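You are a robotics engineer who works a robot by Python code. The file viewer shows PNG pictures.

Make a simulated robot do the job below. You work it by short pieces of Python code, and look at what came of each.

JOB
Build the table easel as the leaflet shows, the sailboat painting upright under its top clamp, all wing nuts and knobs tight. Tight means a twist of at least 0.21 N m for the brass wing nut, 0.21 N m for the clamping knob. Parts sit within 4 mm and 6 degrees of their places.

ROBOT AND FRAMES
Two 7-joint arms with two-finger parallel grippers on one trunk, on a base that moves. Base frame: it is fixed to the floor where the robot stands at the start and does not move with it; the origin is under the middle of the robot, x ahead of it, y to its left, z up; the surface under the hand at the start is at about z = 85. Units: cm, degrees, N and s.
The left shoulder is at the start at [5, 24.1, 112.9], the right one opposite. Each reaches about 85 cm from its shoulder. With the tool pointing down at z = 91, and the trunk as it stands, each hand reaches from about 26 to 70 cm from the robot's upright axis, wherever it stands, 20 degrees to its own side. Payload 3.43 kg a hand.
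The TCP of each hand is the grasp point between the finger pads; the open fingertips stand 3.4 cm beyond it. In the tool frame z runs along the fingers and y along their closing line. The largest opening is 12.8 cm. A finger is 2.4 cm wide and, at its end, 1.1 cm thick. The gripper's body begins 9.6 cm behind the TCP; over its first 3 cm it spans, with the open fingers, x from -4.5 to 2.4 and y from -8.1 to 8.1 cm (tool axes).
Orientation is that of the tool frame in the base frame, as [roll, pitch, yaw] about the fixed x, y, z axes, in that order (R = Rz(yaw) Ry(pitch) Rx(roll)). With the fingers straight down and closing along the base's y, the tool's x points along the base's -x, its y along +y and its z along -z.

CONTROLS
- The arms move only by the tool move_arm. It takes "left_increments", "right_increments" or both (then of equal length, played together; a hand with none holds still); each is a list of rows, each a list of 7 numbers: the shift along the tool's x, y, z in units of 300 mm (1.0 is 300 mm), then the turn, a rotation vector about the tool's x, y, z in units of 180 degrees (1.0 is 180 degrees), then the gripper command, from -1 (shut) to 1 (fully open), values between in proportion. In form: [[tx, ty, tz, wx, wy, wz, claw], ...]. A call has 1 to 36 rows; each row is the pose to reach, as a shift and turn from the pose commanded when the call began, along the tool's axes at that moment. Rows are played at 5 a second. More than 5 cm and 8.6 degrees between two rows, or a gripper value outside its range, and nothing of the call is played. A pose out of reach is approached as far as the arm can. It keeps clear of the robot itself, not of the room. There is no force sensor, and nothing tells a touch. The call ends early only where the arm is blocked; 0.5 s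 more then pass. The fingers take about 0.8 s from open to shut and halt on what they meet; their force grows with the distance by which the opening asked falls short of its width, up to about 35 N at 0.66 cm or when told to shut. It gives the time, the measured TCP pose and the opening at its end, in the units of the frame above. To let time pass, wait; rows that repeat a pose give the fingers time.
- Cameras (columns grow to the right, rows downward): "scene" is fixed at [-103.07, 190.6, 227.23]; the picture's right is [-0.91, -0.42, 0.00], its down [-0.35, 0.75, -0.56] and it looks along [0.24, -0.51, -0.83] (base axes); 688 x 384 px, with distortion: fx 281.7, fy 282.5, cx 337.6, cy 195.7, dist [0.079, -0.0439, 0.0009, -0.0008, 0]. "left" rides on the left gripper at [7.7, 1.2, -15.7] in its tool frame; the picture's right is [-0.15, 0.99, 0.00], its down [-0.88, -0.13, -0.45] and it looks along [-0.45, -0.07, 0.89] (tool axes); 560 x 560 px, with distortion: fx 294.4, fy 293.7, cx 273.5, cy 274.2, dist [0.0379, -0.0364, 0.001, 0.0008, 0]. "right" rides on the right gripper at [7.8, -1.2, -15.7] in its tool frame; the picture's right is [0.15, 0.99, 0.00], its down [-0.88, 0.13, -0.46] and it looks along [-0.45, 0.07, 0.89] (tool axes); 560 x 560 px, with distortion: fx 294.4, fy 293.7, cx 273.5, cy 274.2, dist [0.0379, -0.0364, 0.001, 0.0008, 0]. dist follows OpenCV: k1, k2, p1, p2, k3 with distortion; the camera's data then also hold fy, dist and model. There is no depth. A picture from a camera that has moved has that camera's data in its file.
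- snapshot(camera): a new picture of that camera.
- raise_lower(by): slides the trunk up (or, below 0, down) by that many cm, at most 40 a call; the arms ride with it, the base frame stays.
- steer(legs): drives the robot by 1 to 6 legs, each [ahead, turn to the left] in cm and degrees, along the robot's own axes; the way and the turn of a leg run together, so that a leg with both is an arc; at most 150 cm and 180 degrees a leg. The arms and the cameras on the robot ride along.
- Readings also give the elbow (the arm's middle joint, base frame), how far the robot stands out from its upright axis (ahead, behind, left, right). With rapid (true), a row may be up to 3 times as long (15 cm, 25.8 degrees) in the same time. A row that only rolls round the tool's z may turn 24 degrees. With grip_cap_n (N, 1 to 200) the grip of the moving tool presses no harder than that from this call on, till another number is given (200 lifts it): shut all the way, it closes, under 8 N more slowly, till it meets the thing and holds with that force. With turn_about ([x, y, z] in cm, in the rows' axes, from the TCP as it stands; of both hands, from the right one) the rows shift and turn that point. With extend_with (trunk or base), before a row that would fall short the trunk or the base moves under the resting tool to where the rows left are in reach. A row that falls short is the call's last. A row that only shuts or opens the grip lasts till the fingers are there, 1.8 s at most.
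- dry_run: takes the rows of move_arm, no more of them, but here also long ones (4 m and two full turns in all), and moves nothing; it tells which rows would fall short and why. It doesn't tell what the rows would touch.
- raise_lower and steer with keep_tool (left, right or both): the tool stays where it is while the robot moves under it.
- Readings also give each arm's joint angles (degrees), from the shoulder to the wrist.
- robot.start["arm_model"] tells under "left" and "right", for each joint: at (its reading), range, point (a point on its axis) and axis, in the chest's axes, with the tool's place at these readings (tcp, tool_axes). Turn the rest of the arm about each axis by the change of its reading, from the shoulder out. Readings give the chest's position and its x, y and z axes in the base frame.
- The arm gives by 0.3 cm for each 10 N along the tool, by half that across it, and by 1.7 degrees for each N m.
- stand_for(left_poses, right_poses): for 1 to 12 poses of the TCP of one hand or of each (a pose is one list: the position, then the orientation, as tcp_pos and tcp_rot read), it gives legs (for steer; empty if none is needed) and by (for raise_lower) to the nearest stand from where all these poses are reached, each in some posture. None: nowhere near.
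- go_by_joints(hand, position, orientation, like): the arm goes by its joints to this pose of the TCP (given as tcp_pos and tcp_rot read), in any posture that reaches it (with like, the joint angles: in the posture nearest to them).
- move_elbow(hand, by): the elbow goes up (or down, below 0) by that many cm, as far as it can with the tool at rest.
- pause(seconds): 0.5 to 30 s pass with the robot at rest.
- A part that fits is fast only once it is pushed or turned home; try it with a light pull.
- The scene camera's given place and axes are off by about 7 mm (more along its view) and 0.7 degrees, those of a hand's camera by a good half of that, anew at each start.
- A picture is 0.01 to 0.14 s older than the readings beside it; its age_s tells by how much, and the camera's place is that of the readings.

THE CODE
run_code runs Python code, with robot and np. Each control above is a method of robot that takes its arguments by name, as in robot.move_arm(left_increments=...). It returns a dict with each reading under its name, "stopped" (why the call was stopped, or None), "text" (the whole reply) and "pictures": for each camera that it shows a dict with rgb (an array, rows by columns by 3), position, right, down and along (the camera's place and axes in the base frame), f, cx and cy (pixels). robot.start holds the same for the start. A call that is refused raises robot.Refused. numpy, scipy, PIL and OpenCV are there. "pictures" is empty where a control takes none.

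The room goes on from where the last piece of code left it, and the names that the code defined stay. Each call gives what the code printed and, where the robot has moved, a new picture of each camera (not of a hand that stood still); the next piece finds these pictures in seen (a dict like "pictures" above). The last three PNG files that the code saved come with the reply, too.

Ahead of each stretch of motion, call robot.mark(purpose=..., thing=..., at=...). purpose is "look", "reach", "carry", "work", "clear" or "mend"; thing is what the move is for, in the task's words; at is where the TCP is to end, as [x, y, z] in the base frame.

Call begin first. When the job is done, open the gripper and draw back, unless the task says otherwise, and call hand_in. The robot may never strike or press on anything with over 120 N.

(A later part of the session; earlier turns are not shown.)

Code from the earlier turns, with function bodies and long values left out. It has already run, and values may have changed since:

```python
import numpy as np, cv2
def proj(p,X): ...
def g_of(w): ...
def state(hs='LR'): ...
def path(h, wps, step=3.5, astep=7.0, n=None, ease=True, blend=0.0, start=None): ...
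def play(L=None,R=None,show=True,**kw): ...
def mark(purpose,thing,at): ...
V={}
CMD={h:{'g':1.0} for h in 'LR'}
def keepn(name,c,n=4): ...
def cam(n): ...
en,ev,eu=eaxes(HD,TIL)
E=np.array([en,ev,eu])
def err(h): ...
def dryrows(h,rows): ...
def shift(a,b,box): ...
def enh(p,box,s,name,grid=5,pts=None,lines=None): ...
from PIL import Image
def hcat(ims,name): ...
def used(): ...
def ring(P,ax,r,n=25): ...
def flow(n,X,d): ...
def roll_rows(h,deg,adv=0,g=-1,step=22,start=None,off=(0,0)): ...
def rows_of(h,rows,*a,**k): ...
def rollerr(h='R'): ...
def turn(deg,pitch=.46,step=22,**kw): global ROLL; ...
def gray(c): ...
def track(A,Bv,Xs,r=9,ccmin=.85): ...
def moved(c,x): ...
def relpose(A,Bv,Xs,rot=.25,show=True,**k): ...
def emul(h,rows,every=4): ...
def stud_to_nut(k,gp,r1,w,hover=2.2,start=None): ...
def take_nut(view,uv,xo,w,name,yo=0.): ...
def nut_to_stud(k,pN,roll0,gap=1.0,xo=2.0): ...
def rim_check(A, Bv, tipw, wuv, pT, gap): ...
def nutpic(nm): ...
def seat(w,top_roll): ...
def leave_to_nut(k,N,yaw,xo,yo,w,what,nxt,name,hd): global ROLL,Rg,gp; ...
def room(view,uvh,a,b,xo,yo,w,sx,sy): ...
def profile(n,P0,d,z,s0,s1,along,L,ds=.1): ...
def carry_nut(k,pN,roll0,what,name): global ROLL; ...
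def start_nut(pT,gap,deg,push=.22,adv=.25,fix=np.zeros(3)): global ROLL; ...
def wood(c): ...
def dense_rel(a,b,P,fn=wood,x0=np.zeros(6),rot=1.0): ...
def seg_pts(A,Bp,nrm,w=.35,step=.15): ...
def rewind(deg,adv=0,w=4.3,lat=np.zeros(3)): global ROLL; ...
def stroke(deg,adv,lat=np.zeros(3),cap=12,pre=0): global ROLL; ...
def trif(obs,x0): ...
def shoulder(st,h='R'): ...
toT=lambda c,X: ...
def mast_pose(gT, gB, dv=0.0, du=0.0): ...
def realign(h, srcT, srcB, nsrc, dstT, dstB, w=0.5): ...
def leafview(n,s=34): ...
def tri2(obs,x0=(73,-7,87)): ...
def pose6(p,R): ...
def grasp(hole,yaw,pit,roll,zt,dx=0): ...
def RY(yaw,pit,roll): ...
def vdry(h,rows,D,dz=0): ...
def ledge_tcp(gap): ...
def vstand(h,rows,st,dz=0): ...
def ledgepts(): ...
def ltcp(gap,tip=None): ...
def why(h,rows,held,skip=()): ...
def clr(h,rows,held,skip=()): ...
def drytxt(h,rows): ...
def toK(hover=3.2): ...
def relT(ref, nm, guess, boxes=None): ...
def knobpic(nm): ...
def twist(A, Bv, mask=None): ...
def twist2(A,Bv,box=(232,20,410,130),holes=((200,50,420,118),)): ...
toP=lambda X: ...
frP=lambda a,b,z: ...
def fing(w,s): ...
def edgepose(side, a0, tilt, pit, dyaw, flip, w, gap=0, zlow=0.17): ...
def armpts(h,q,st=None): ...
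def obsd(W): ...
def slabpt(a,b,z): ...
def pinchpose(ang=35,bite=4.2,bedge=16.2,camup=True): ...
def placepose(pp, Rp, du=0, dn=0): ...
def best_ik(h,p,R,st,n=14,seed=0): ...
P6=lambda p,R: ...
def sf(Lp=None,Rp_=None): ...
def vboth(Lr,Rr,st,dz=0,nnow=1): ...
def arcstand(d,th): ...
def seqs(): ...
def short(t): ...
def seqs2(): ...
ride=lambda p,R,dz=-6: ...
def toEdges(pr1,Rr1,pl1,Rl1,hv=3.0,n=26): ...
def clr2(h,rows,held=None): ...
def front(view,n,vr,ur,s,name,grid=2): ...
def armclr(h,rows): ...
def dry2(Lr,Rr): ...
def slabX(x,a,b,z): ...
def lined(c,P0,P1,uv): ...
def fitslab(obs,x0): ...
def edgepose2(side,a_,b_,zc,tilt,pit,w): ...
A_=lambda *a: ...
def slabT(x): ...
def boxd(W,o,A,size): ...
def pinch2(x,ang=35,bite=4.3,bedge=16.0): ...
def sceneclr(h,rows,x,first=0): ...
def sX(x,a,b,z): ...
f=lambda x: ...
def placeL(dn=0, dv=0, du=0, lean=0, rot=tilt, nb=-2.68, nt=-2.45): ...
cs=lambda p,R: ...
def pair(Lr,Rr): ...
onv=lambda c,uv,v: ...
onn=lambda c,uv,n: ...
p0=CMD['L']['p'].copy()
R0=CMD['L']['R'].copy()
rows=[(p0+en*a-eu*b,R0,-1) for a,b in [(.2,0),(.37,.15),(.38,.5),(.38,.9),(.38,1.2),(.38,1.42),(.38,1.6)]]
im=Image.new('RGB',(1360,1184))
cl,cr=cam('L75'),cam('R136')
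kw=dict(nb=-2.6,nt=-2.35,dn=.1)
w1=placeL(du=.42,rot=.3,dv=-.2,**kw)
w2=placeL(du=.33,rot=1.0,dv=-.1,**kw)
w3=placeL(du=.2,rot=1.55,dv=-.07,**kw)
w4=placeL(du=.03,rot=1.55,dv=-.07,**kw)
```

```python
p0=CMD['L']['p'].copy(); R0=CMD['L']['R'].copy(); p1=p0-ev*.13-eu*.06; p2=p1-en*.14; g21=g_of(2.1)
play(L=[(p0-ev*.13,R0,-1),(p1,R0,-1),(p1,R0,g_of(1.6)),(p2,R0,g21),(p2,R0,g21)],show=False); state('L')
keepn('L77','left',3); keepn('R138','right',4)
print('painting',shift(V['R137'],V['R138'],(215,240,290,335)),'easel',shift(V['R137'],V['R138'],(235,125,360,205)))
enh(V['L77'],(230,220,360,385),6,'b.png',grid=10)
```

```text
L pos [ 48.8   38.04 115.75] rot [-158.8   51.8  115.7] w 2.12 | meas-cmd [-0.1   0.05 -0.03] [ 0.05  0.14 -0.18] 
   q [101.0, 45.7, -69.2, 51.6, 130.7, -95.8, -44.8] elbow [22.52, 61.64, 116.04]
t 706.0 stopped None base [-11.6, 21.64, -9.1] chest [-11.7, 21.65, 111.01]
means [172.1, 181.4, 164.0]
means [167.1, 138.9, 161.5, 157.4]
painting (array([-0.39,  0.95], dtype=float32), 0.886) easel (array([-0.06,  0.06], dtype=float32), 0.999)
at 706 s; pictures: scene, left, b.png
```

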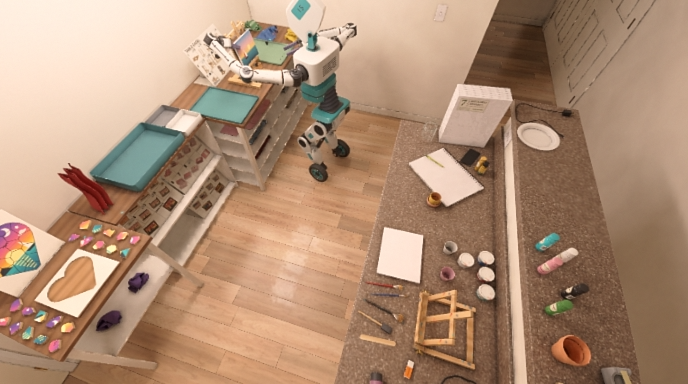

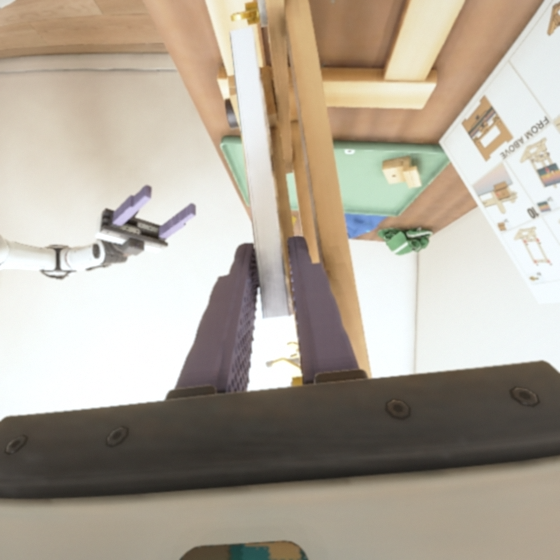

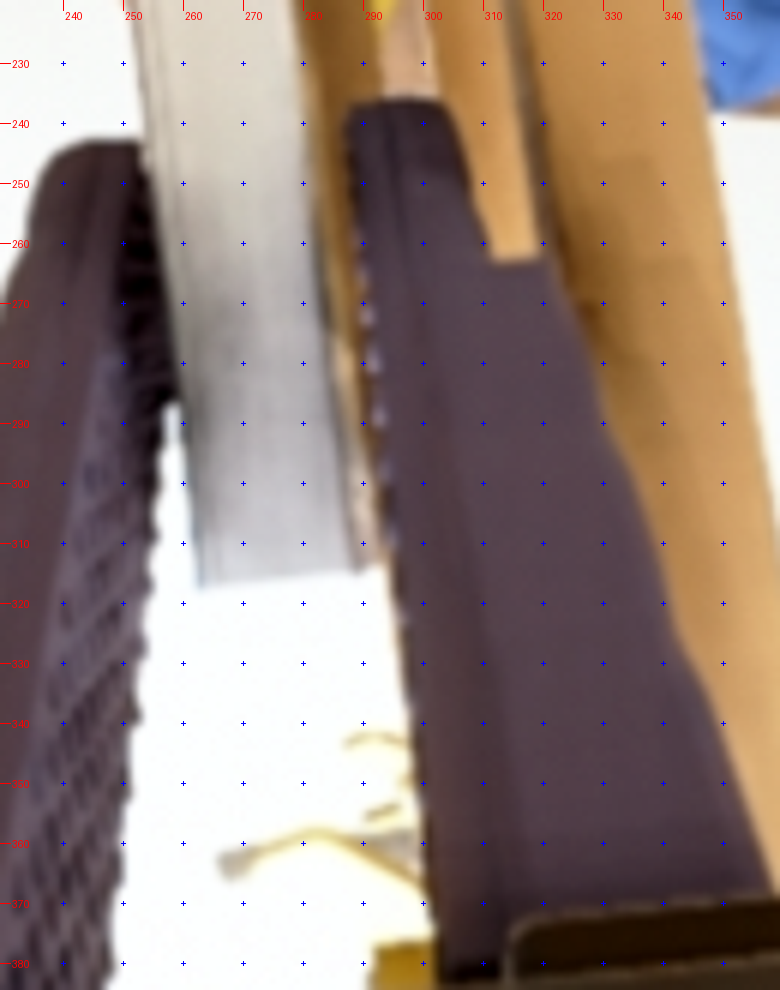

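```python
p0=CMD['L']['p'].copy(); R0=CMD['L']['R'].copy(); p1=p0-R0[:,2]*7.5
rows=path('L',[(p1,R0,g21)],n=6); why('L',rows,None)
if dryrows('L',rows):
    mark('clear','sailboat painting',list(p1)); play(L=rows,show=False); state('L')
    keepn('L78','left',4); keepn('R139','right',6)
    print('painting',shift(V['R138'],V['R139'],(215,240,290,335)),'easel',shift(V['R138'],V['R139'],(235,125,360,205)))
    front('R139',-4.1,(-14,14),(2,32),36,'a.png',2); enh(V['L78'],(215,60,345,380),4,'b.png',grid=10)
```

```text
upL (np.float64(-0.7), 0, 'hand', array([-1.2,  3.6,  0. ]))
   cbu (np.float64(2.0), 0, 'hand', array([-1.2,  2.4, -3.2]))
   nLU (np.float64(2.5), 0, 'hand', array([-1.2, -1. , -2.1]))
   stuL (np.float64(3.8), 0, 'hand', array([-1.2,  1. , -2.1]))
   mast (np.float64(5.6), 0, 'hand', array([-1.2,  1. ,  3.4]))
L pos [ 48.97  44.18 120.12] rot [-158.8   51.8  115.7] w 2.12 | meas-cmd [0.04 0.05 0.02] [ 0.05  0.14 -0.18] 
   q [109.0, 40.7, -68.4, 30.4, 126.8, -110.2, -52.0] elbow [22.6, 59.53, 119.69]
t 707.6 stopped None base [-11.6, 21.64, -9.1] chest [-11.7, 21.64, 111.01]
means [180.0, 161.0, 164.6, 173.8]
means [155.2, 155.5, 162.1, 154.6, 165.7, 157.5]
painting (array([0.04, 0.04], dtype=float32), 0.998) easel (array([ 0.07, -0.01], dtype=float32), 0.999)
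at 708 s; pictures: scene, left, a.png, b.png
```

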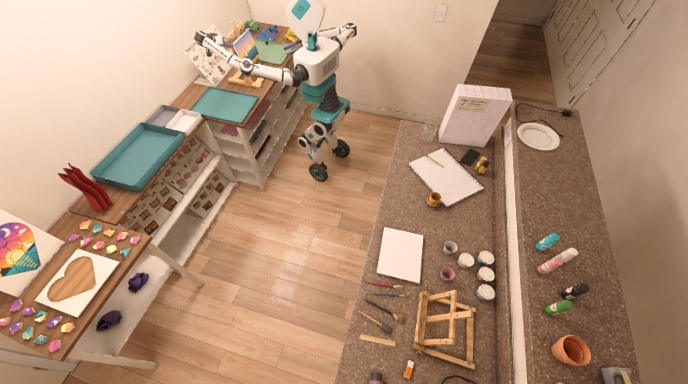

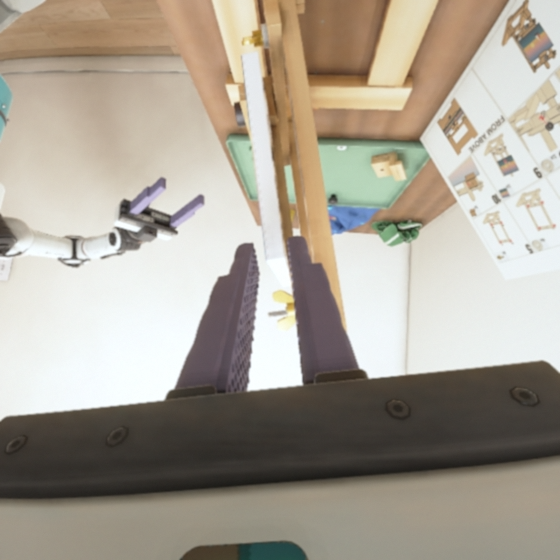

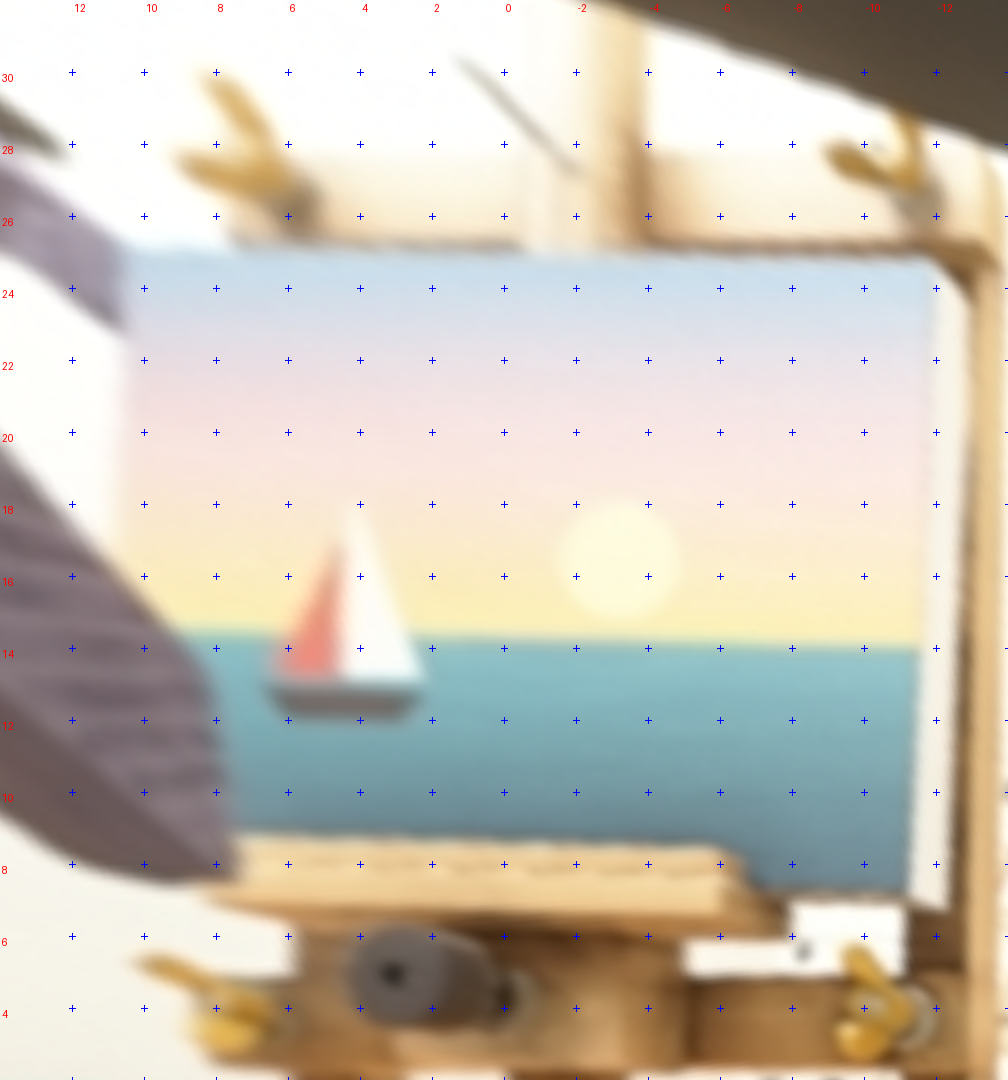

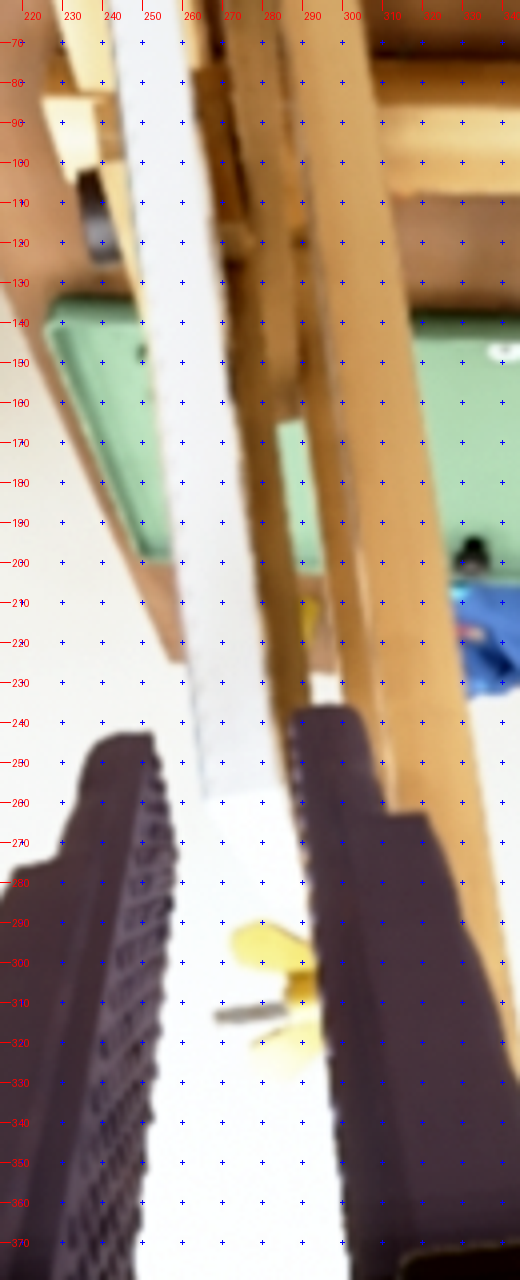

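```python
enh(V['R95'],(110,45,235,170),6,'t0.png',grid=10); enh(V['R94'],(0,165,125,320),5,'t1.png',grid=10); hcat(['t0.png','t1.png'],'a.png')
enh(V['R139'],(10,75,100,140),9,'t0.png',grid=10); enh(V['R128'],(0,0,10,10),1,'t2.png'); enh(V['L67'],(265,315,335,372),10,'t1.png',grid=10); hcat(['t0.png','t1.png'],'b.png')
```

```text
at 708 s; pictures: t2.png, t1.png, b.png
```

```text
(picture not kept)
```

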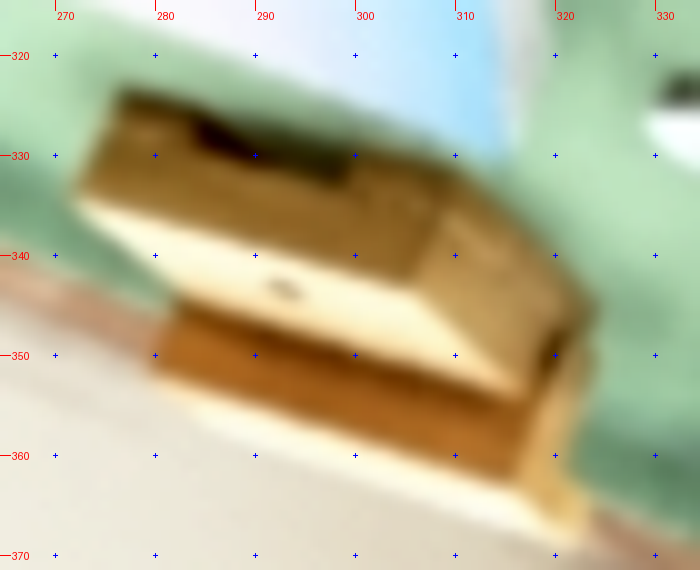

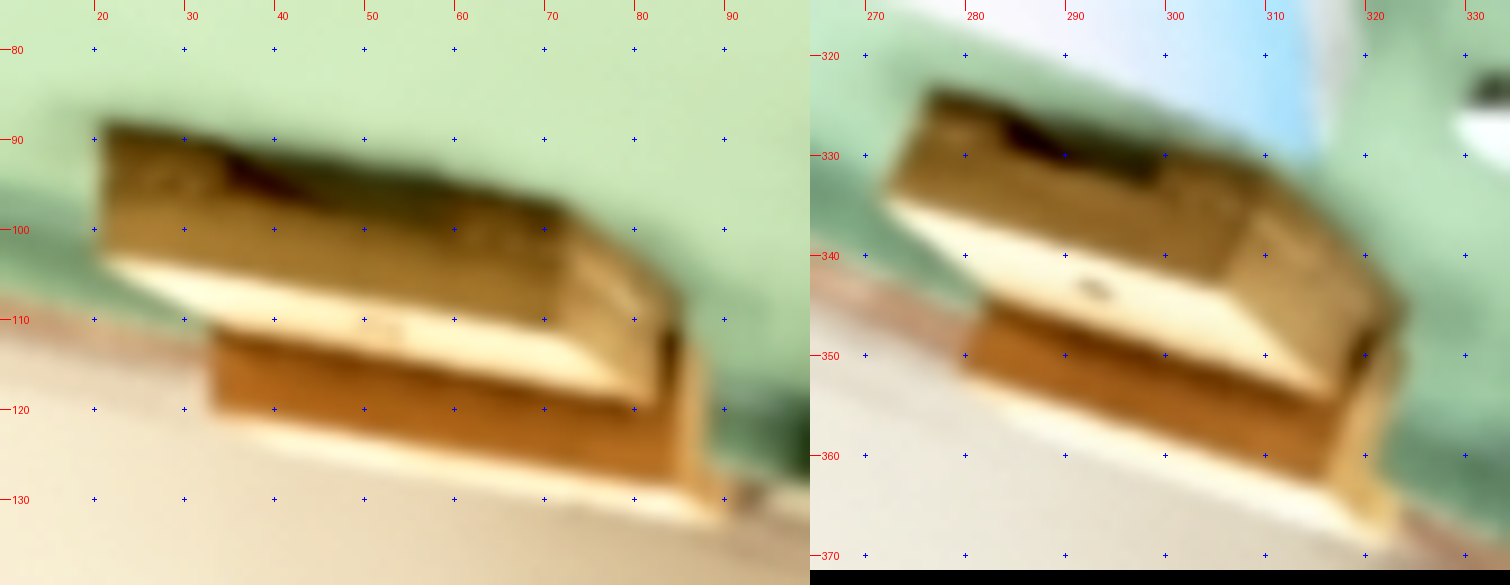

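```python
import inspect
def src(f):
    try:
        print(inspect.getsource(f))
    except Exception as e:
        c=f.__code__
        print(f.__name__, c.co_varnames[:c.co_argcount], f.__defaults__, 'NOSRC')
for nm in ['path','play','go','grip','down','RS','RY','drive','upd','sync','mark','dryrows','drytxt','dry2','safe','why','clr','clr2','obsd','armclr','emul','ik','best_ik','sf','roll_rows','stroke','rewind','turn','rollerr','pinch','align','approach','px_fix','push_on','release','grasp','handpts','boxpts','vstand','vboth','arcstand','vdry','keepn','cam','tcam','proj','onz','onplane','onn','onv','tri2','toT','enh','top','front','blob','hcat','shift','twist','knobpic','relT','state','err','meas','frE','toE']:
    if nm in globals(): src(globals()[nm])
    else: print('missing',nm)
```

```text
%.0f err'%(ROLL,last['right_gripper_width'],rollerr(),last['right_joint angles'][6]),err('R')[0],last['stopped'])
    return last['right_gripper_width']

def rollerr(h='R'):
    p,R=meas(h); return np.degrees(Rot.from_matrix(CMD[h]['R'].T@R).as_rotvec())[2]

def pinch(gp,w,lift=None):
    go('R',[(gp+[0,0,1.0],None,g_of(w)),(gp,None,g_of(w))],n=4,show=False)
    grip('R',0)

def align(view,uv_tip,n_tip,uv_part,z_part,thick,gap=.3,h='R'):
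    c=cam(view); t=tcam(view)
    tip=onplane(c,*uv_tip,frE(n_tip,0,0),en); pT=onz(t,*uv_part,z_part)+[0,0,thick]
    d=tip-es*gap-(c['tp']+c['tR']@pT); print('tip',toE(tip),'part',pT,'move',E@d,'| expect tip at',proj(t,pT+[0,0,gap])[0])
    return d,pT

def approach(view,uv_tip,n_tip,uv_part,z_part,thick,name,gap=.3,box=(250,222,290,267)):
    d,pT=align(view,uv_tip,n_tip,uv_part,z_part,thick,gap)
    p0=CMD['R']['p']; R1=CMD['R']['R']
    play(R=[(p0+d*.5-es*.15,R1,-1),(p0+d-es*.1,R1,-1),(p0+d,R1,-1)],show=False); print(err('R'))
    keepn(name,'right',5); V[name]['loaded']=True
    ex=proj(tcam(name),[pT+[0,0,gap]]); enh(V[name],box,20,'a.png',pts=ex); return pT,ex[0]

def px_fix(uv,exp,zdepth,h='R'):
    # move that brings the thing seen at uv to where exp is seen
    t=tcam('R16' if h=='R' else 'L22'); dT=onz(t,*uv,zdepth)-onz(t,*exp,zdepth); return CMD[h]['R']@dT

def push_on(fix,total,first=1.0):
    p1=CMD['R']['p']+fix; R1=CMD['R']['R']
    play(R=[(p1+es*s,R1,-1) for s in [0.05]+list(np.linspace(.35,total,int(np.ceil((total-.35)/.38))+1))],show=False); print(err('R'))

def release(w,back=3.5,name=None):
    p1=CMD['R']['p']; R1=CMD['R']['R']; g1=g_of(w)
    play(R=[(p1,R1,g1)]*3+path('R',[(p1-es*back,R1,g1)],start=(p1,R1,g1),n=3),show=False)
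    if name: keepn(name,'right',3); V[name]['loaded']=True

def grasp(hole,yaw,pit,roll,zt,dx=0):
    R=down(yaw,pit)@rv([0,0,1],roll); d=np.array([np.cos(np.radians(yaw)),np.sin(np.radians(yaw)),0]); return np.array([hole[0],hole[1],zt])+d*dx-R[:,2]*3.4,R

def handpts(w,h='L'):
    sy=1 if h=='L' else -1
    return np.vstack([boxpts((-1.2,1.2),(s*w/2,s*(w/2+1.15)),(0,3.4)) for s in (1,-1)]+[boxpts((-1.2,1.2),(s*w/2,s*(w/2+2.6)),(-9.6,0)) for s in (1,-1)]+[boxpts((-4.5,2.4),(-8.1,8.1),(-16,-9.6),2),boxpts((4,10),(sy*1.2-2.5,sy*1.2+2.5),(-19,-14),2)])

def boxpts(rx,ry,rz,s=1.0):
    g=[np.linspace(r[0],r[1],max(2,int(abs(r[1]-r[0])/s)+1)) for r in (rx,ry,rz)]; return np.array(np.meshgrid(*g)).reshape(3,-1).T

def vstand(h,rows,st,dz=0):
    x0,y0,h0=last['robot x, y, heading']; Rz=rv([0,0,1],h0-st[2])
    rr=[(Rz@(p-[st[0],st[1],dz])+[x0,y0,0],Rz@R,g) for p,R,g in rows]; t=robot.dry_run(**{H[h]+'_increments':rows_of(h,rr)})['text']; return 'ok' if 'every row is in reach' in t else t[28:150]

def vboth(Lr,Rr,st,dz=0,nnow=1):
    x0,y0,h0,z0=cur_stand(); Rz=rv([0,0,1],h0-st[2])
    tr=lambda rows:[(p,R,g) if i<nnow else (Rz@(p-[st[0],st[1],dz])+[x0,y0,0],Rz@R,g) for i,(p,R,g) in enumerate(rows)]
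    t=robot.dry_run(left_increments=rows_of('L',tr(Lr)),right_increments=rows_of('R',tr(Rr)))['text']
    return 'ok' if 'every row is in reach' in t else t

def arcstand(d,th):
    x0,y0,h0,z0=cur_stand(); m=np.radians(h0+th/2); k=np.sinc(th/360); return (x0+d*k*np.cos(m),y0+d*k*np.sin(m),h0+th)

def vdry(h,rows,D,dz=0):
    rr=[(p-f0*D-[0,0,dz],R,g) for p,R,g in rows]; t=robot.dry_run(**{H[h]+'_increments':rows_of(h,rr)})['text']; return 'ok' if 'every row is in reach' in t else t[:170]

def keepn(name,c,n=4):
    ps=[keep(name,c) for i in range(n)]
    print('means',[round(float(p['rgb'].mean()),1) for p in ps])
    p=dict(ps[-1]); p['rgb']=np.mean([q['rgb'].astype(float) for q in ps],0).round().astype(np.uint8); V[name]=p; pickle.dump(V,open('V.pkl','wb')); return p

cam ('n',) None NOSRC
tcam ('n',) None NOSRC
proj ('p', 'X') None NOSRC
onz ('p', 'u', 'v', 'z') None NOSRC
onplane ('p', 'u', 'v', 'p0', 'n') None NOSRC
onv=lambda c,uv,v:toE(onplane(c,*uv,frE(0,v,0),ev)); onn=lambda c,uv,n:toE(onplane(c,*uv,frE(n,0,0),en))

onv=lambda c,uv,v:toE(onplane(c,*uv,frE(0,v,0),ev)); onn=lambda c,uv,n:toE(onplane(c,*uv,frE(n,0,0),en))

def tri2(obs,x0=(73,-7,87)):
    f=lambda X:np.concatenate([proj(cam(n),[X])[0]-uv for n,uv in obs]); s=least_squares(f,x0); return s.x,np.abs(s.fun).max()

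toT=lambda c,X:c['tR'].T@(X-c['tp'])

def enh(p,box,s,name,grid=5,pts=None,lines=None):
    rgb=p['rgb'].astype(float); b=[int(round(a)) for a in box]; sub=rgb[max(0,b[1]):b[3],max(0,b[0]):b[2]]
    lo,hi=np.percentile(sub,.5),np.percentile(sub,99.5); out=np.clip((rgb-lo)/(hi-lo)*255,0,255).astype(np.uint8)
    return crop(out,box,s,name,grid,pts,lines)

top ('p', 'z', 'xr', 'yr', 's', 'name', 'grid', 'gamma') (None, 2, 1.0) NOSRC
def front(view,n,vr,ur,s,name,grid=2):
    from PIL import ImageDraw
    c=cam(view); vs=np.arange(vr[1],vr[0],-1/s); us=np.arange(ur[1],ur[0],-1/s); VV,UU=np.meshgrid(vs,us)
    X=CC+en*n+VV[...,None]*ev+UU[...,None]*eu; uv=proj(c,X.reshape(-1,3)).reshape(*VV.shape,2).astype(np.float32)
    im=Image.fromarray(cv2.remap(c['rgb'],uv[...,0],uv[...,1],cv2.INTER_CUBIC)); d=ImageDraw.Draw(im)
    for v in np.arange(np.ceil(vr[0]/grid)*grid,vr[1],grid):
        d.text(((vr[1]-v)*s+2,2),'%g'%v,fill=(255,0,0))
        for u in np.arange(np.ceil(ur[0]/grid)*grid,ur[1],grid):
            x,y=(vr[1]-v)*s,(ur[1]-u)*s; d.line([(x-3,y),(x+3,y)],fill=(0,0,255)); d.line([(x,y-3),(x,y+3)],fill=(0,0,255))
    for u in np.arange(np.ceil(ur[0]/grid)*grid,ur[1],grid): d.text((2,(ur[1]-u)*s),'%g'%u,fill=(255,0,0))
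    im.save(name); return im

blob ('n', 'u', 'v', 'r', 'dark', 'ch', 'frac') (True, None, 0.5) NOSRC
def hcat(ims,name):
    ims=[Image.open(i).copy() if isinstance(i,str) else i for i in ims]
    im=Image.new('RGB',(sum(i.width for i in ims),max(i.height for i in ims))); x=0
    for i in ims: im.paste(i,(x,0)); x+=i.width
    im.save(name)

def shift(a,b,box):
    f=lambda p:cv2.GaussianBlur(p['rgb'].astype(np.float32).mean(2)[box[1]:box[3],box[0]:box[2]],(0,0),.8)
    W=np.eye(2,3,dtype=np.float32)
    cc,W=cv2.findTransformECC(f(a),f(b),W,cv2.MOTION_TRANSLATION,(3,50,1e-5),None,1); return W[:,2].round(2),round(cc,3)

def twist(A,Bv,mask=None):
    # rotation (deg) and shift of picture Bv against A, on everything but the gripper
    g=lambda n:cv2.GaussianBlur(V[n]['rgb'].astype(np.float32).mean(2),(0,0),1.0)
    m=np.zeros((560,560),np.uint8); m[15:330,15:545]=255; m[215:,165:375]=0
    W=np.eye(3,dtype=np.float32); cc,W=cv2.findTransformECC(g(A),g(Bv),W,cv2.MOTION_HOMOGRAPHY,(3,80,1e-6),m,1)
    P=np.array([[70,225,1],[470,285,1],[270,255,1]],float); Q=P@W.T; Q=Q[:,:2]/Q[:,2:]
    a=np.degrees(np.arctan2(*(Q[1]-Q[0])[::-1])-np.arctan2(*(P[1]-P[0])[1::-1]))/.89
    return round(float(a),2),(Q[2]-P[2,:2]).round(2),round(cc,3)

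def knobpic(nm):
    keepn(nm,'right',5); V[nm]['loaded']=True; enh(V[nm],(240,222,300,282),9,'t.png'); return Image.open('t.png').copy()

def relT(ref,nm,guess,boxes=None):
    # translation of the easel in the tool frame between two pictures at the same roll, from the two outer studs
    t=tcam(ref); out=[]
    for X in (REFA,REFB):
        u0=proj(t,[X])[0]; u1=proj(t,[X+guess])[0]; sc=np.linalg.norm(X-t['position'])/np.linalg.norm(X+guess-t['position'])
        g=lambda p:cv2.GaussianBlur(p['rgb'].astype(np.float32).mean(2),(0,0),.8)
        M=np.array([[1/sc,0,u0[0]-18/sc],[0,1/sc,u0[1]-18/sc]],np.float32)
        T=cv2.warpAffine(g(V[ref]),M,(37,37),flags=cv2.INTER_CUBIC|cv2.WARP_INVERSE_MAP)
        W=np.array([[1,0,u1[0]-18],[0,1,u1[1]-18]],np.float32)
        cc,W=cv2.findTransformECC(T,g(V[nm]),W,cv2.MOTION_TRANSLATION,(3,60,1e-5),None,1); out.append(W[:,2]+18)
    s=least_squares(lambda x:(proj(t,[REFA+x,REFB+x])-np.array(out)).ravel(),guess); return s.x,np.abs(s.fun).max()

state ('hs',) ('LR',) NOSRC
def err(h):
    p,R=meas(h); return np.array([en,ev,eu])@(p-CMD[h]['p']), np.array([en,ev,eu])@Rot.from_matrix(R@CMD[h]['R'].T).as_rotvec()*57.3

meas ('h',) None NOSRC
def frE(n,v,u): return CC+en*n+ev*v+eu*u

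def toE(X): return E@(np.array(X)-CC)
at 708 s; pictures: none, as the robot has not moved
```

```python
keepn('S200','scene',3); keepn('R140','right',3); keepn('L79','left',3)
Image.fromarray(V['S200']['rgb']).resize((1376,768),Image.BICUBIC).save('a.png')
hcat([Image.fromarray(V['L79']['rgb']),Image.fromarray(V['R140']['rgb'])],'b.png')
print([k for k in V.keys()])
```

```text
means [144.6, 144.6, 144.6]
means [159.2, 166.6, 160.4]
means [164.9, 176.8, 159.6]
['L0', 'R0', 'S0', 'leaf1', 'S1', 'L1', 'L2', 'R1', 'R2', 'L3', 'L4', 'L5', 'L6', 'R2b', 'L7', 'L8', 'L9', 'tmp', 'a', 'L10', 'L11', 'L12', 'L13', 'L14', 'L15', 'L16', 'L17', 'L18', 'L19', 'R2c', 'L20', 'L21', 'L22', 'L23', 'L24', 'R2d', 'L25', 'L26', 'R3', 'R3b', 'L27', 'L28', 'L29', 'R4', 'R5', 'R6', 'R7', 'R8', 'R9', 'R10', 'R11', 'R12', 'R13', 'R14', 'R15', 'R16', 'R17', 'R18', 'R19', 'R20', 'R21', 'R22', 'R23', 'R24', 'R25', 'R26', 'R27', 'R28', 'R29', 'R30', 'R31', 'R32', 'R33', 'R34', 'R35', 'R36', 'R37', 'R38', 'R39', 'R40', 'R41', 'R42', 'R43', 'R44', 'R45', 'R46', 'R47', 'R48', 'R49', 'R50', 'R51', 'R52', 'R53', 'R54', 'R55', 'R56', 'R57', 'R58', 'R59', 'R60', 'R61', 'R62', 'R63', 'R64', 'R65', 'R66', 'L30', 'R67', 'L31', 'R68', 'R69', 'R70', 'R71', 'R72', 'R73', 'R74', 'R75', 'R76', 'R77', 'R78', 'R79', 'R80', 'R81', 'R82', 'R83', 'R84', 'R85', 'L32', 'R86', 'L33', 'L34', 'R87', 'L35', 'R88', 'L36', 'R89', 'L37', 'R90', 'R91', 'R92', 'L38', 'R93', 'R94', 'R95', 'R96', 'L39', 'R97', 'L40', 'R98', 'L41', 'R99', 'L42', 'R100', 'L43', 'R101', 'R102', 'R103', 'R104', 'R105', 'R106', 'L44', 'R107', 'L45', 'R108', 'R109', 'L46', 'R110', 'R111', 'R112', 'R113', 'R114', 'L47', 'R115', 'R116', 'L48', 'R117', 'L49', 'K0a', 'K1a', 'K1b', 'L50', 'K2a', 'K2b', 'L51', 'K3a', 'K3b', 'L52', 'K4a', 'K4b', 'L53', 'K5a',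 'K5b', 'L54', 'K6b', 'L55', 'K7o', 'K7a', 'K7b', 'L56', 'R118', 'L57', 'R119', 'L58', 'R120', 'L59', 'R121', 'L60', 'R122', 'L61', 'R123', 'L62', 'R124', 'L63', 'R125', 'L64', 'R126', 'L65', 'R127', 'L66', 'R128', 'L67', 'R129', 'L68', 'R130', 'L69', 'L70', 'R131', 'L71', 'R132', 'L72', 'R133', 'L73', 'R134', 'L74', 'R135', 'L75', 'R136', 'L76', 'R137', 'L77', 'R138', 'L78', 'R139', 'S200', 'R140', 'L79']
at 708 s; pictures: a.png, b.png
```

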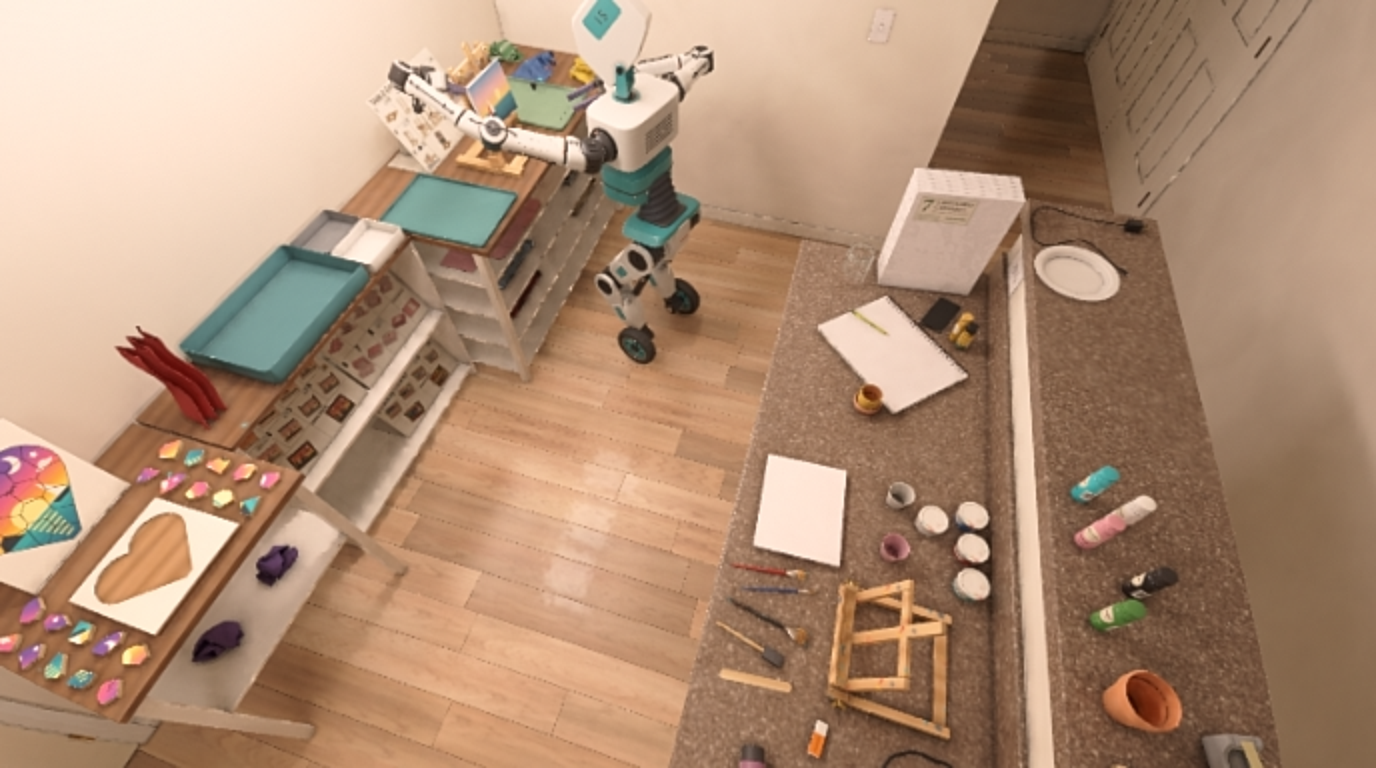

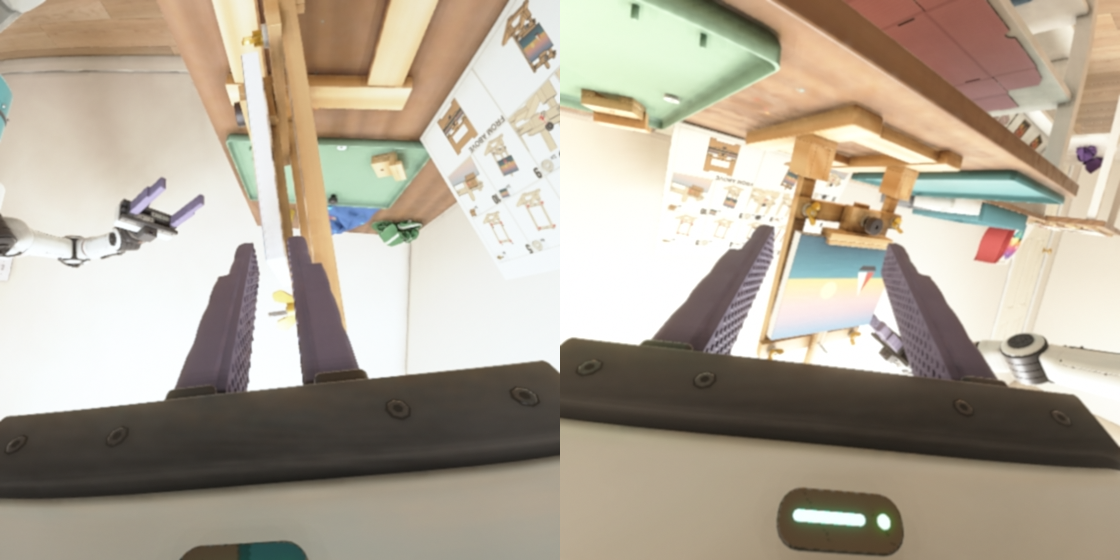

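```python
import os
print(sorted(os.listdir('.'))[:200])
for k in V:
    c=V[k]
    if k[0] in 'RK' or k[0]=='L':
        try:
            cc=cam(k); X=np.array([72.45,0.2,87.3]); d=X-cc['position']; z=d@cc['along']
            if z>0:
                uv=proj(cc,[X])[0]
                if 20<uv[0]<540 and 20<uv[1]<330 and np.linalg.norm(d)<38: print(k,np.linalg.norm(d).round(1),uv.round(0),np.round(cc['position'],0))
        except Exception as e: pass
```

```text
['.link', '.mark', '.new', '.shown', 'R24.png', 'R25.png', 'R4.png', 'V.pkl', 'a.png', 'b.png', 'c.png', 'lib.py', 'lib2.py', 'lib3.py', 'lib4.py', 'now.json', 'pics', 'printed.txt', 't.png', 't0.png', 't1.png', 't2.png', 't3.png', 'tR14.png', 'tR30.png', 'tR31.png']
R59 28.5 [345. 190.] [ 52.   6. 107.]
R92 31.6 [83. 84.] [ 62. -15. 113.]
R93 28.7 [ 95. 231.] [ 73. -13. 113.]
R94 23.6 [ 32. 271.] [ 76. -13. 106.]
R95 33.1 [183. 125.] [ 60.  -9. 117.]
at 708 s; pictures: none, as the robot has not moved
```

```python
ims=[]
for k in ['R59','R92','R93','R94','R95']:
    uv=proj(cam(k),[[73.2,0.8,87.3]])[0]
    b=(max(0,uv[0]-60),uv[1]-60,max(0,uv[0]-60)+120,uv[1]+60)
    enh(V[k],b,4,'t.png',grid=20); ims.append(Image.open('t.png').copy())
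hcat(ims[:3],'a.png'); hcat(ims[3:],'b.png')
Image.fromarray(V['leaf1']['rgb']).resize((1400,1400),Image.BICUBIC).save('c.png')
```

```text
at 708 s; pictures: a.png, b.png, c.png
```

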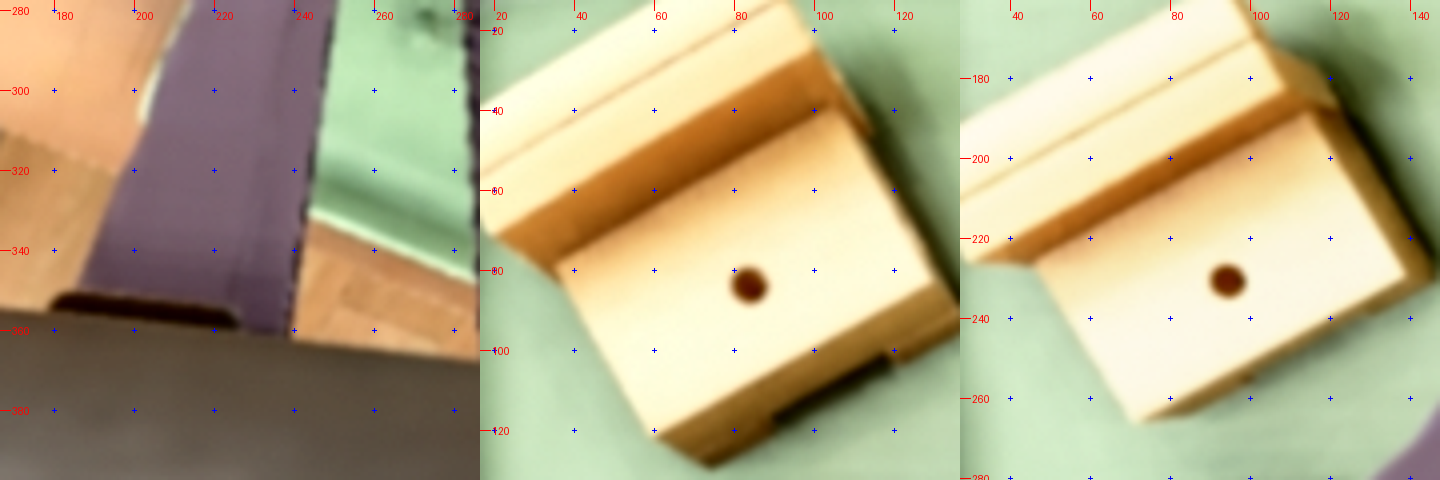

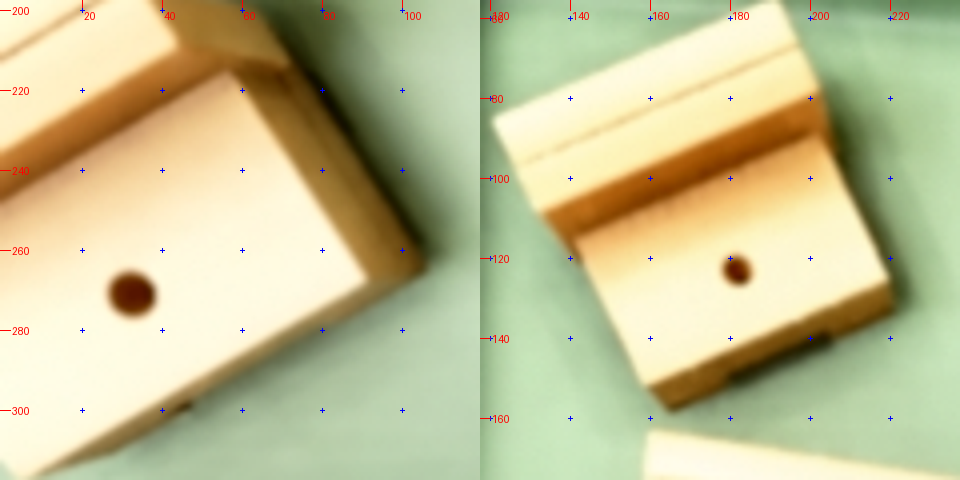

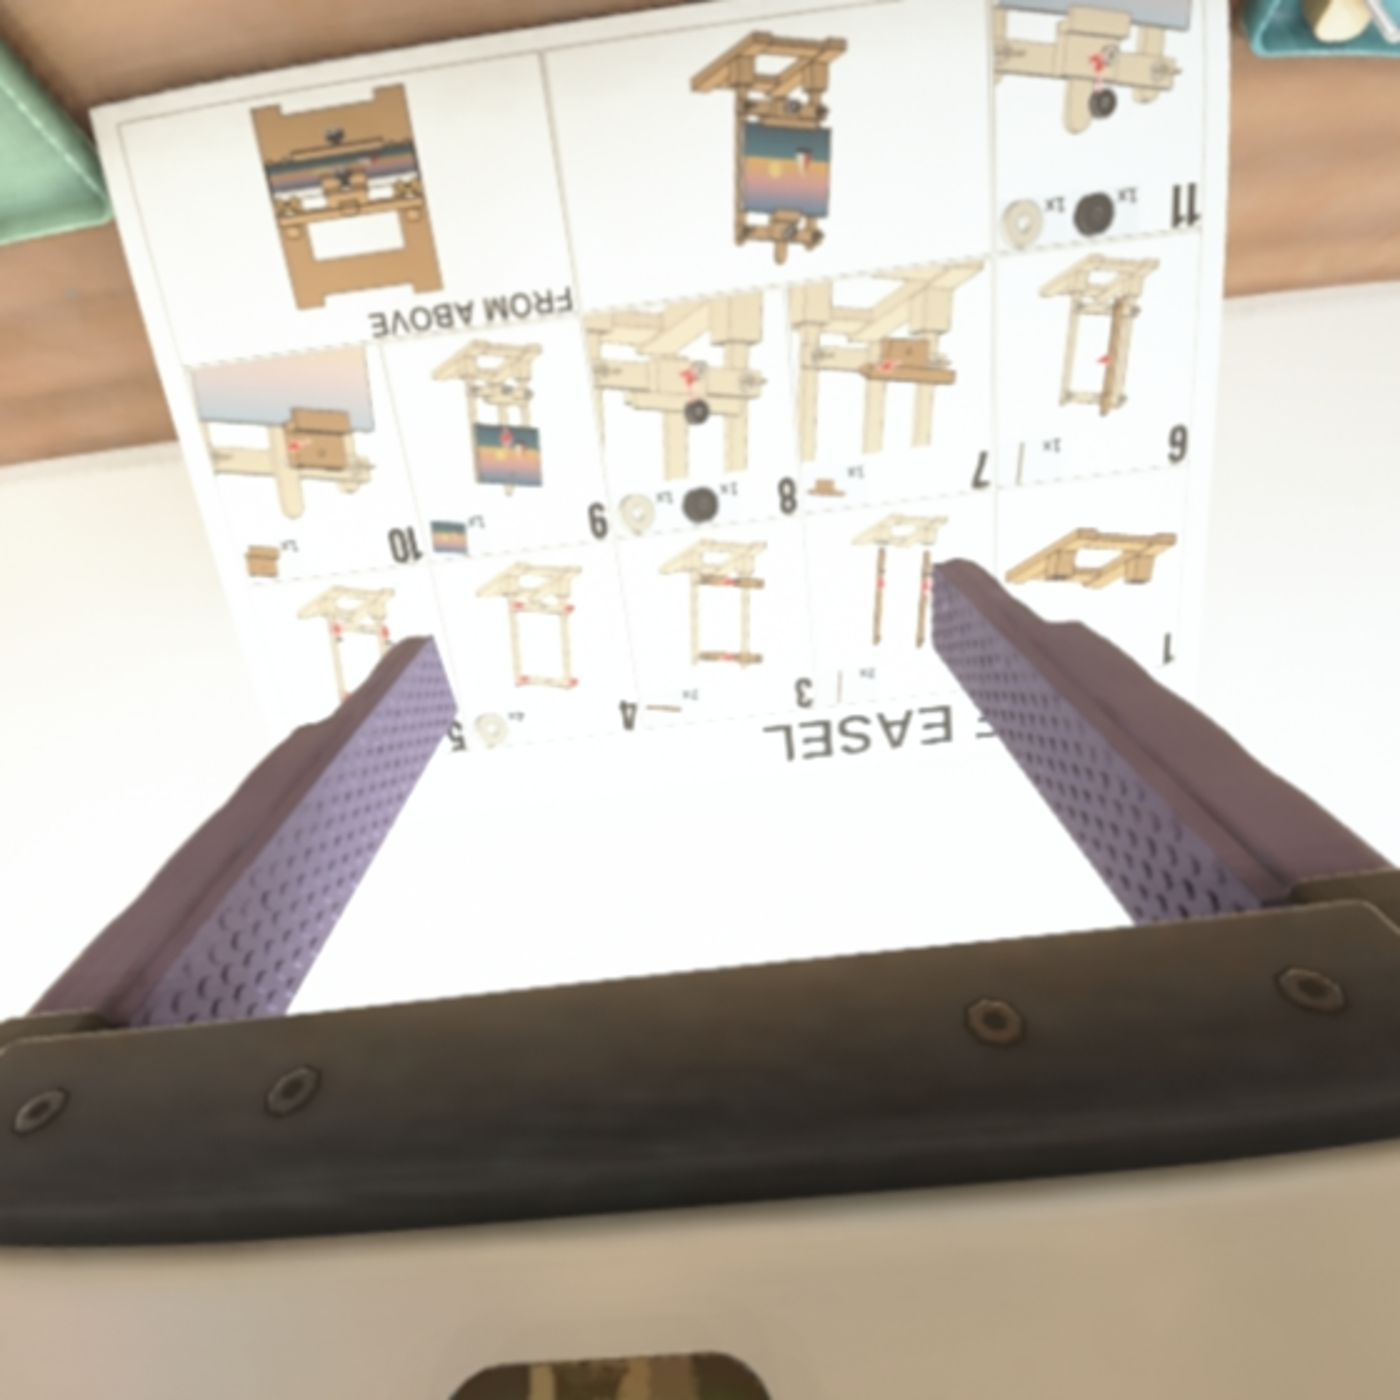

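```python
ims=[]
for k,b in [('R93',(0,120,170,290)),('R95',(105,35,240,170))]:
    enh(V[k],b,1000/ (b[2]-b[0])*0.8,'t.png',grid=10); ims.append(Image.open('t.png').copy())
hcat(ims,'a.png')
ims=[]
for k,b in [('R94',(0,140,170,330)),('R92',(0,0,150,140))]:
    enh(V[k],b,5,'t.png',grid=10); ims.append(Image.open('t.png').copy())
hcat(ims,'b.png')
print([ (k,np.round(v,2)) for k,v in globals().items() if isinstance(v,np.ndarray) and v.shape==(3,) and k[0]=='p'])
```

```text
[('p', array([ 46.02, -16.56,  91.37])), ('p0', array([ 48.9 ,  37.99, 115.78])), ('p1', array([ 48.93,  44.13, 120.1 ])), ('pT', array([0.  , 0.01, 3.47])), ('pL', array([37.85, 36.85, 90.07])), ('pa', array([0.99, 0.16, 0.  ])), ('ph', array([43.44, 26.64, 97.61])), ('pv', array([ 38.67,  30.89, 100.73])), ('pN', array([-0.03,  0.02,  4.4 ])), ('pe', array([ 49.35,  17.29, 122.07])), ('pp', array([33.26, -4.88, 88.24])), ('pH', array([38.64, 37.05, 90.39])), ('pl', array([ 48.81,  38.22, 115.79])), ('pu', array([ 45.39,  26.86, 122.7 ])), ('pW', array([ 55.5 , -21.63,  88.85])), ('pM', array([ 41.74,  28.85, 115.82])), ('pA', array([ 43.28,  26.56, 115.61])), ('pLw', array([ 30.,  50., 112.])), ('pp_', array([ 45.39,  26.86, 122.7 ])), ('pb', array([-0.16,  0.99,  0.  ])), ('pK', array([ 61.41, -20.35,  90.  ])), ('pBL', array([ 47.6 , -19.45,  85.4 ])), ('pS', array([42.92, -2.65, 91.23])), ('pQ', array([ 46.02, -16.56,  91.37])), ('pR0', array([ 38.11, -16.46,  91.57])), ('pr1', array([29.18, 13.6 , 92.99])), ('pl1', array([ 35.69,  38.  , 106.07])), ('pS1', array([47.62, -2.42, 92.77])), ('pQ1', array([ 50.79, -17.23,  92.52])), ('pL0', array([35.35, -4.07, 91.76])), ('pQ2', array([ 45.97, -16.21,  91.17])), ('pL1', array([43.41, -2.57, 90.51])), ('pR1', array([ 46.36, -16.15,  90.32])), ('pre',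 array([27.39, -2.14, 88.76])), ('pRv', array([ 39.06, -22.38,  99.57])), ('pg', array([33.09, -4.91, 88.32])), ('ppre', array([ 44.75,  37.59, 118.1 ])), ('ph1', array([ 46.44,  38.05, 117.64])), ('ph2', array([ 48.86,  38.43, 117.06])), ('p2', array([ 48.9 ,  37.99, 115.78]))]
at 708 s; pictures: a.png, t.png, b.png
```

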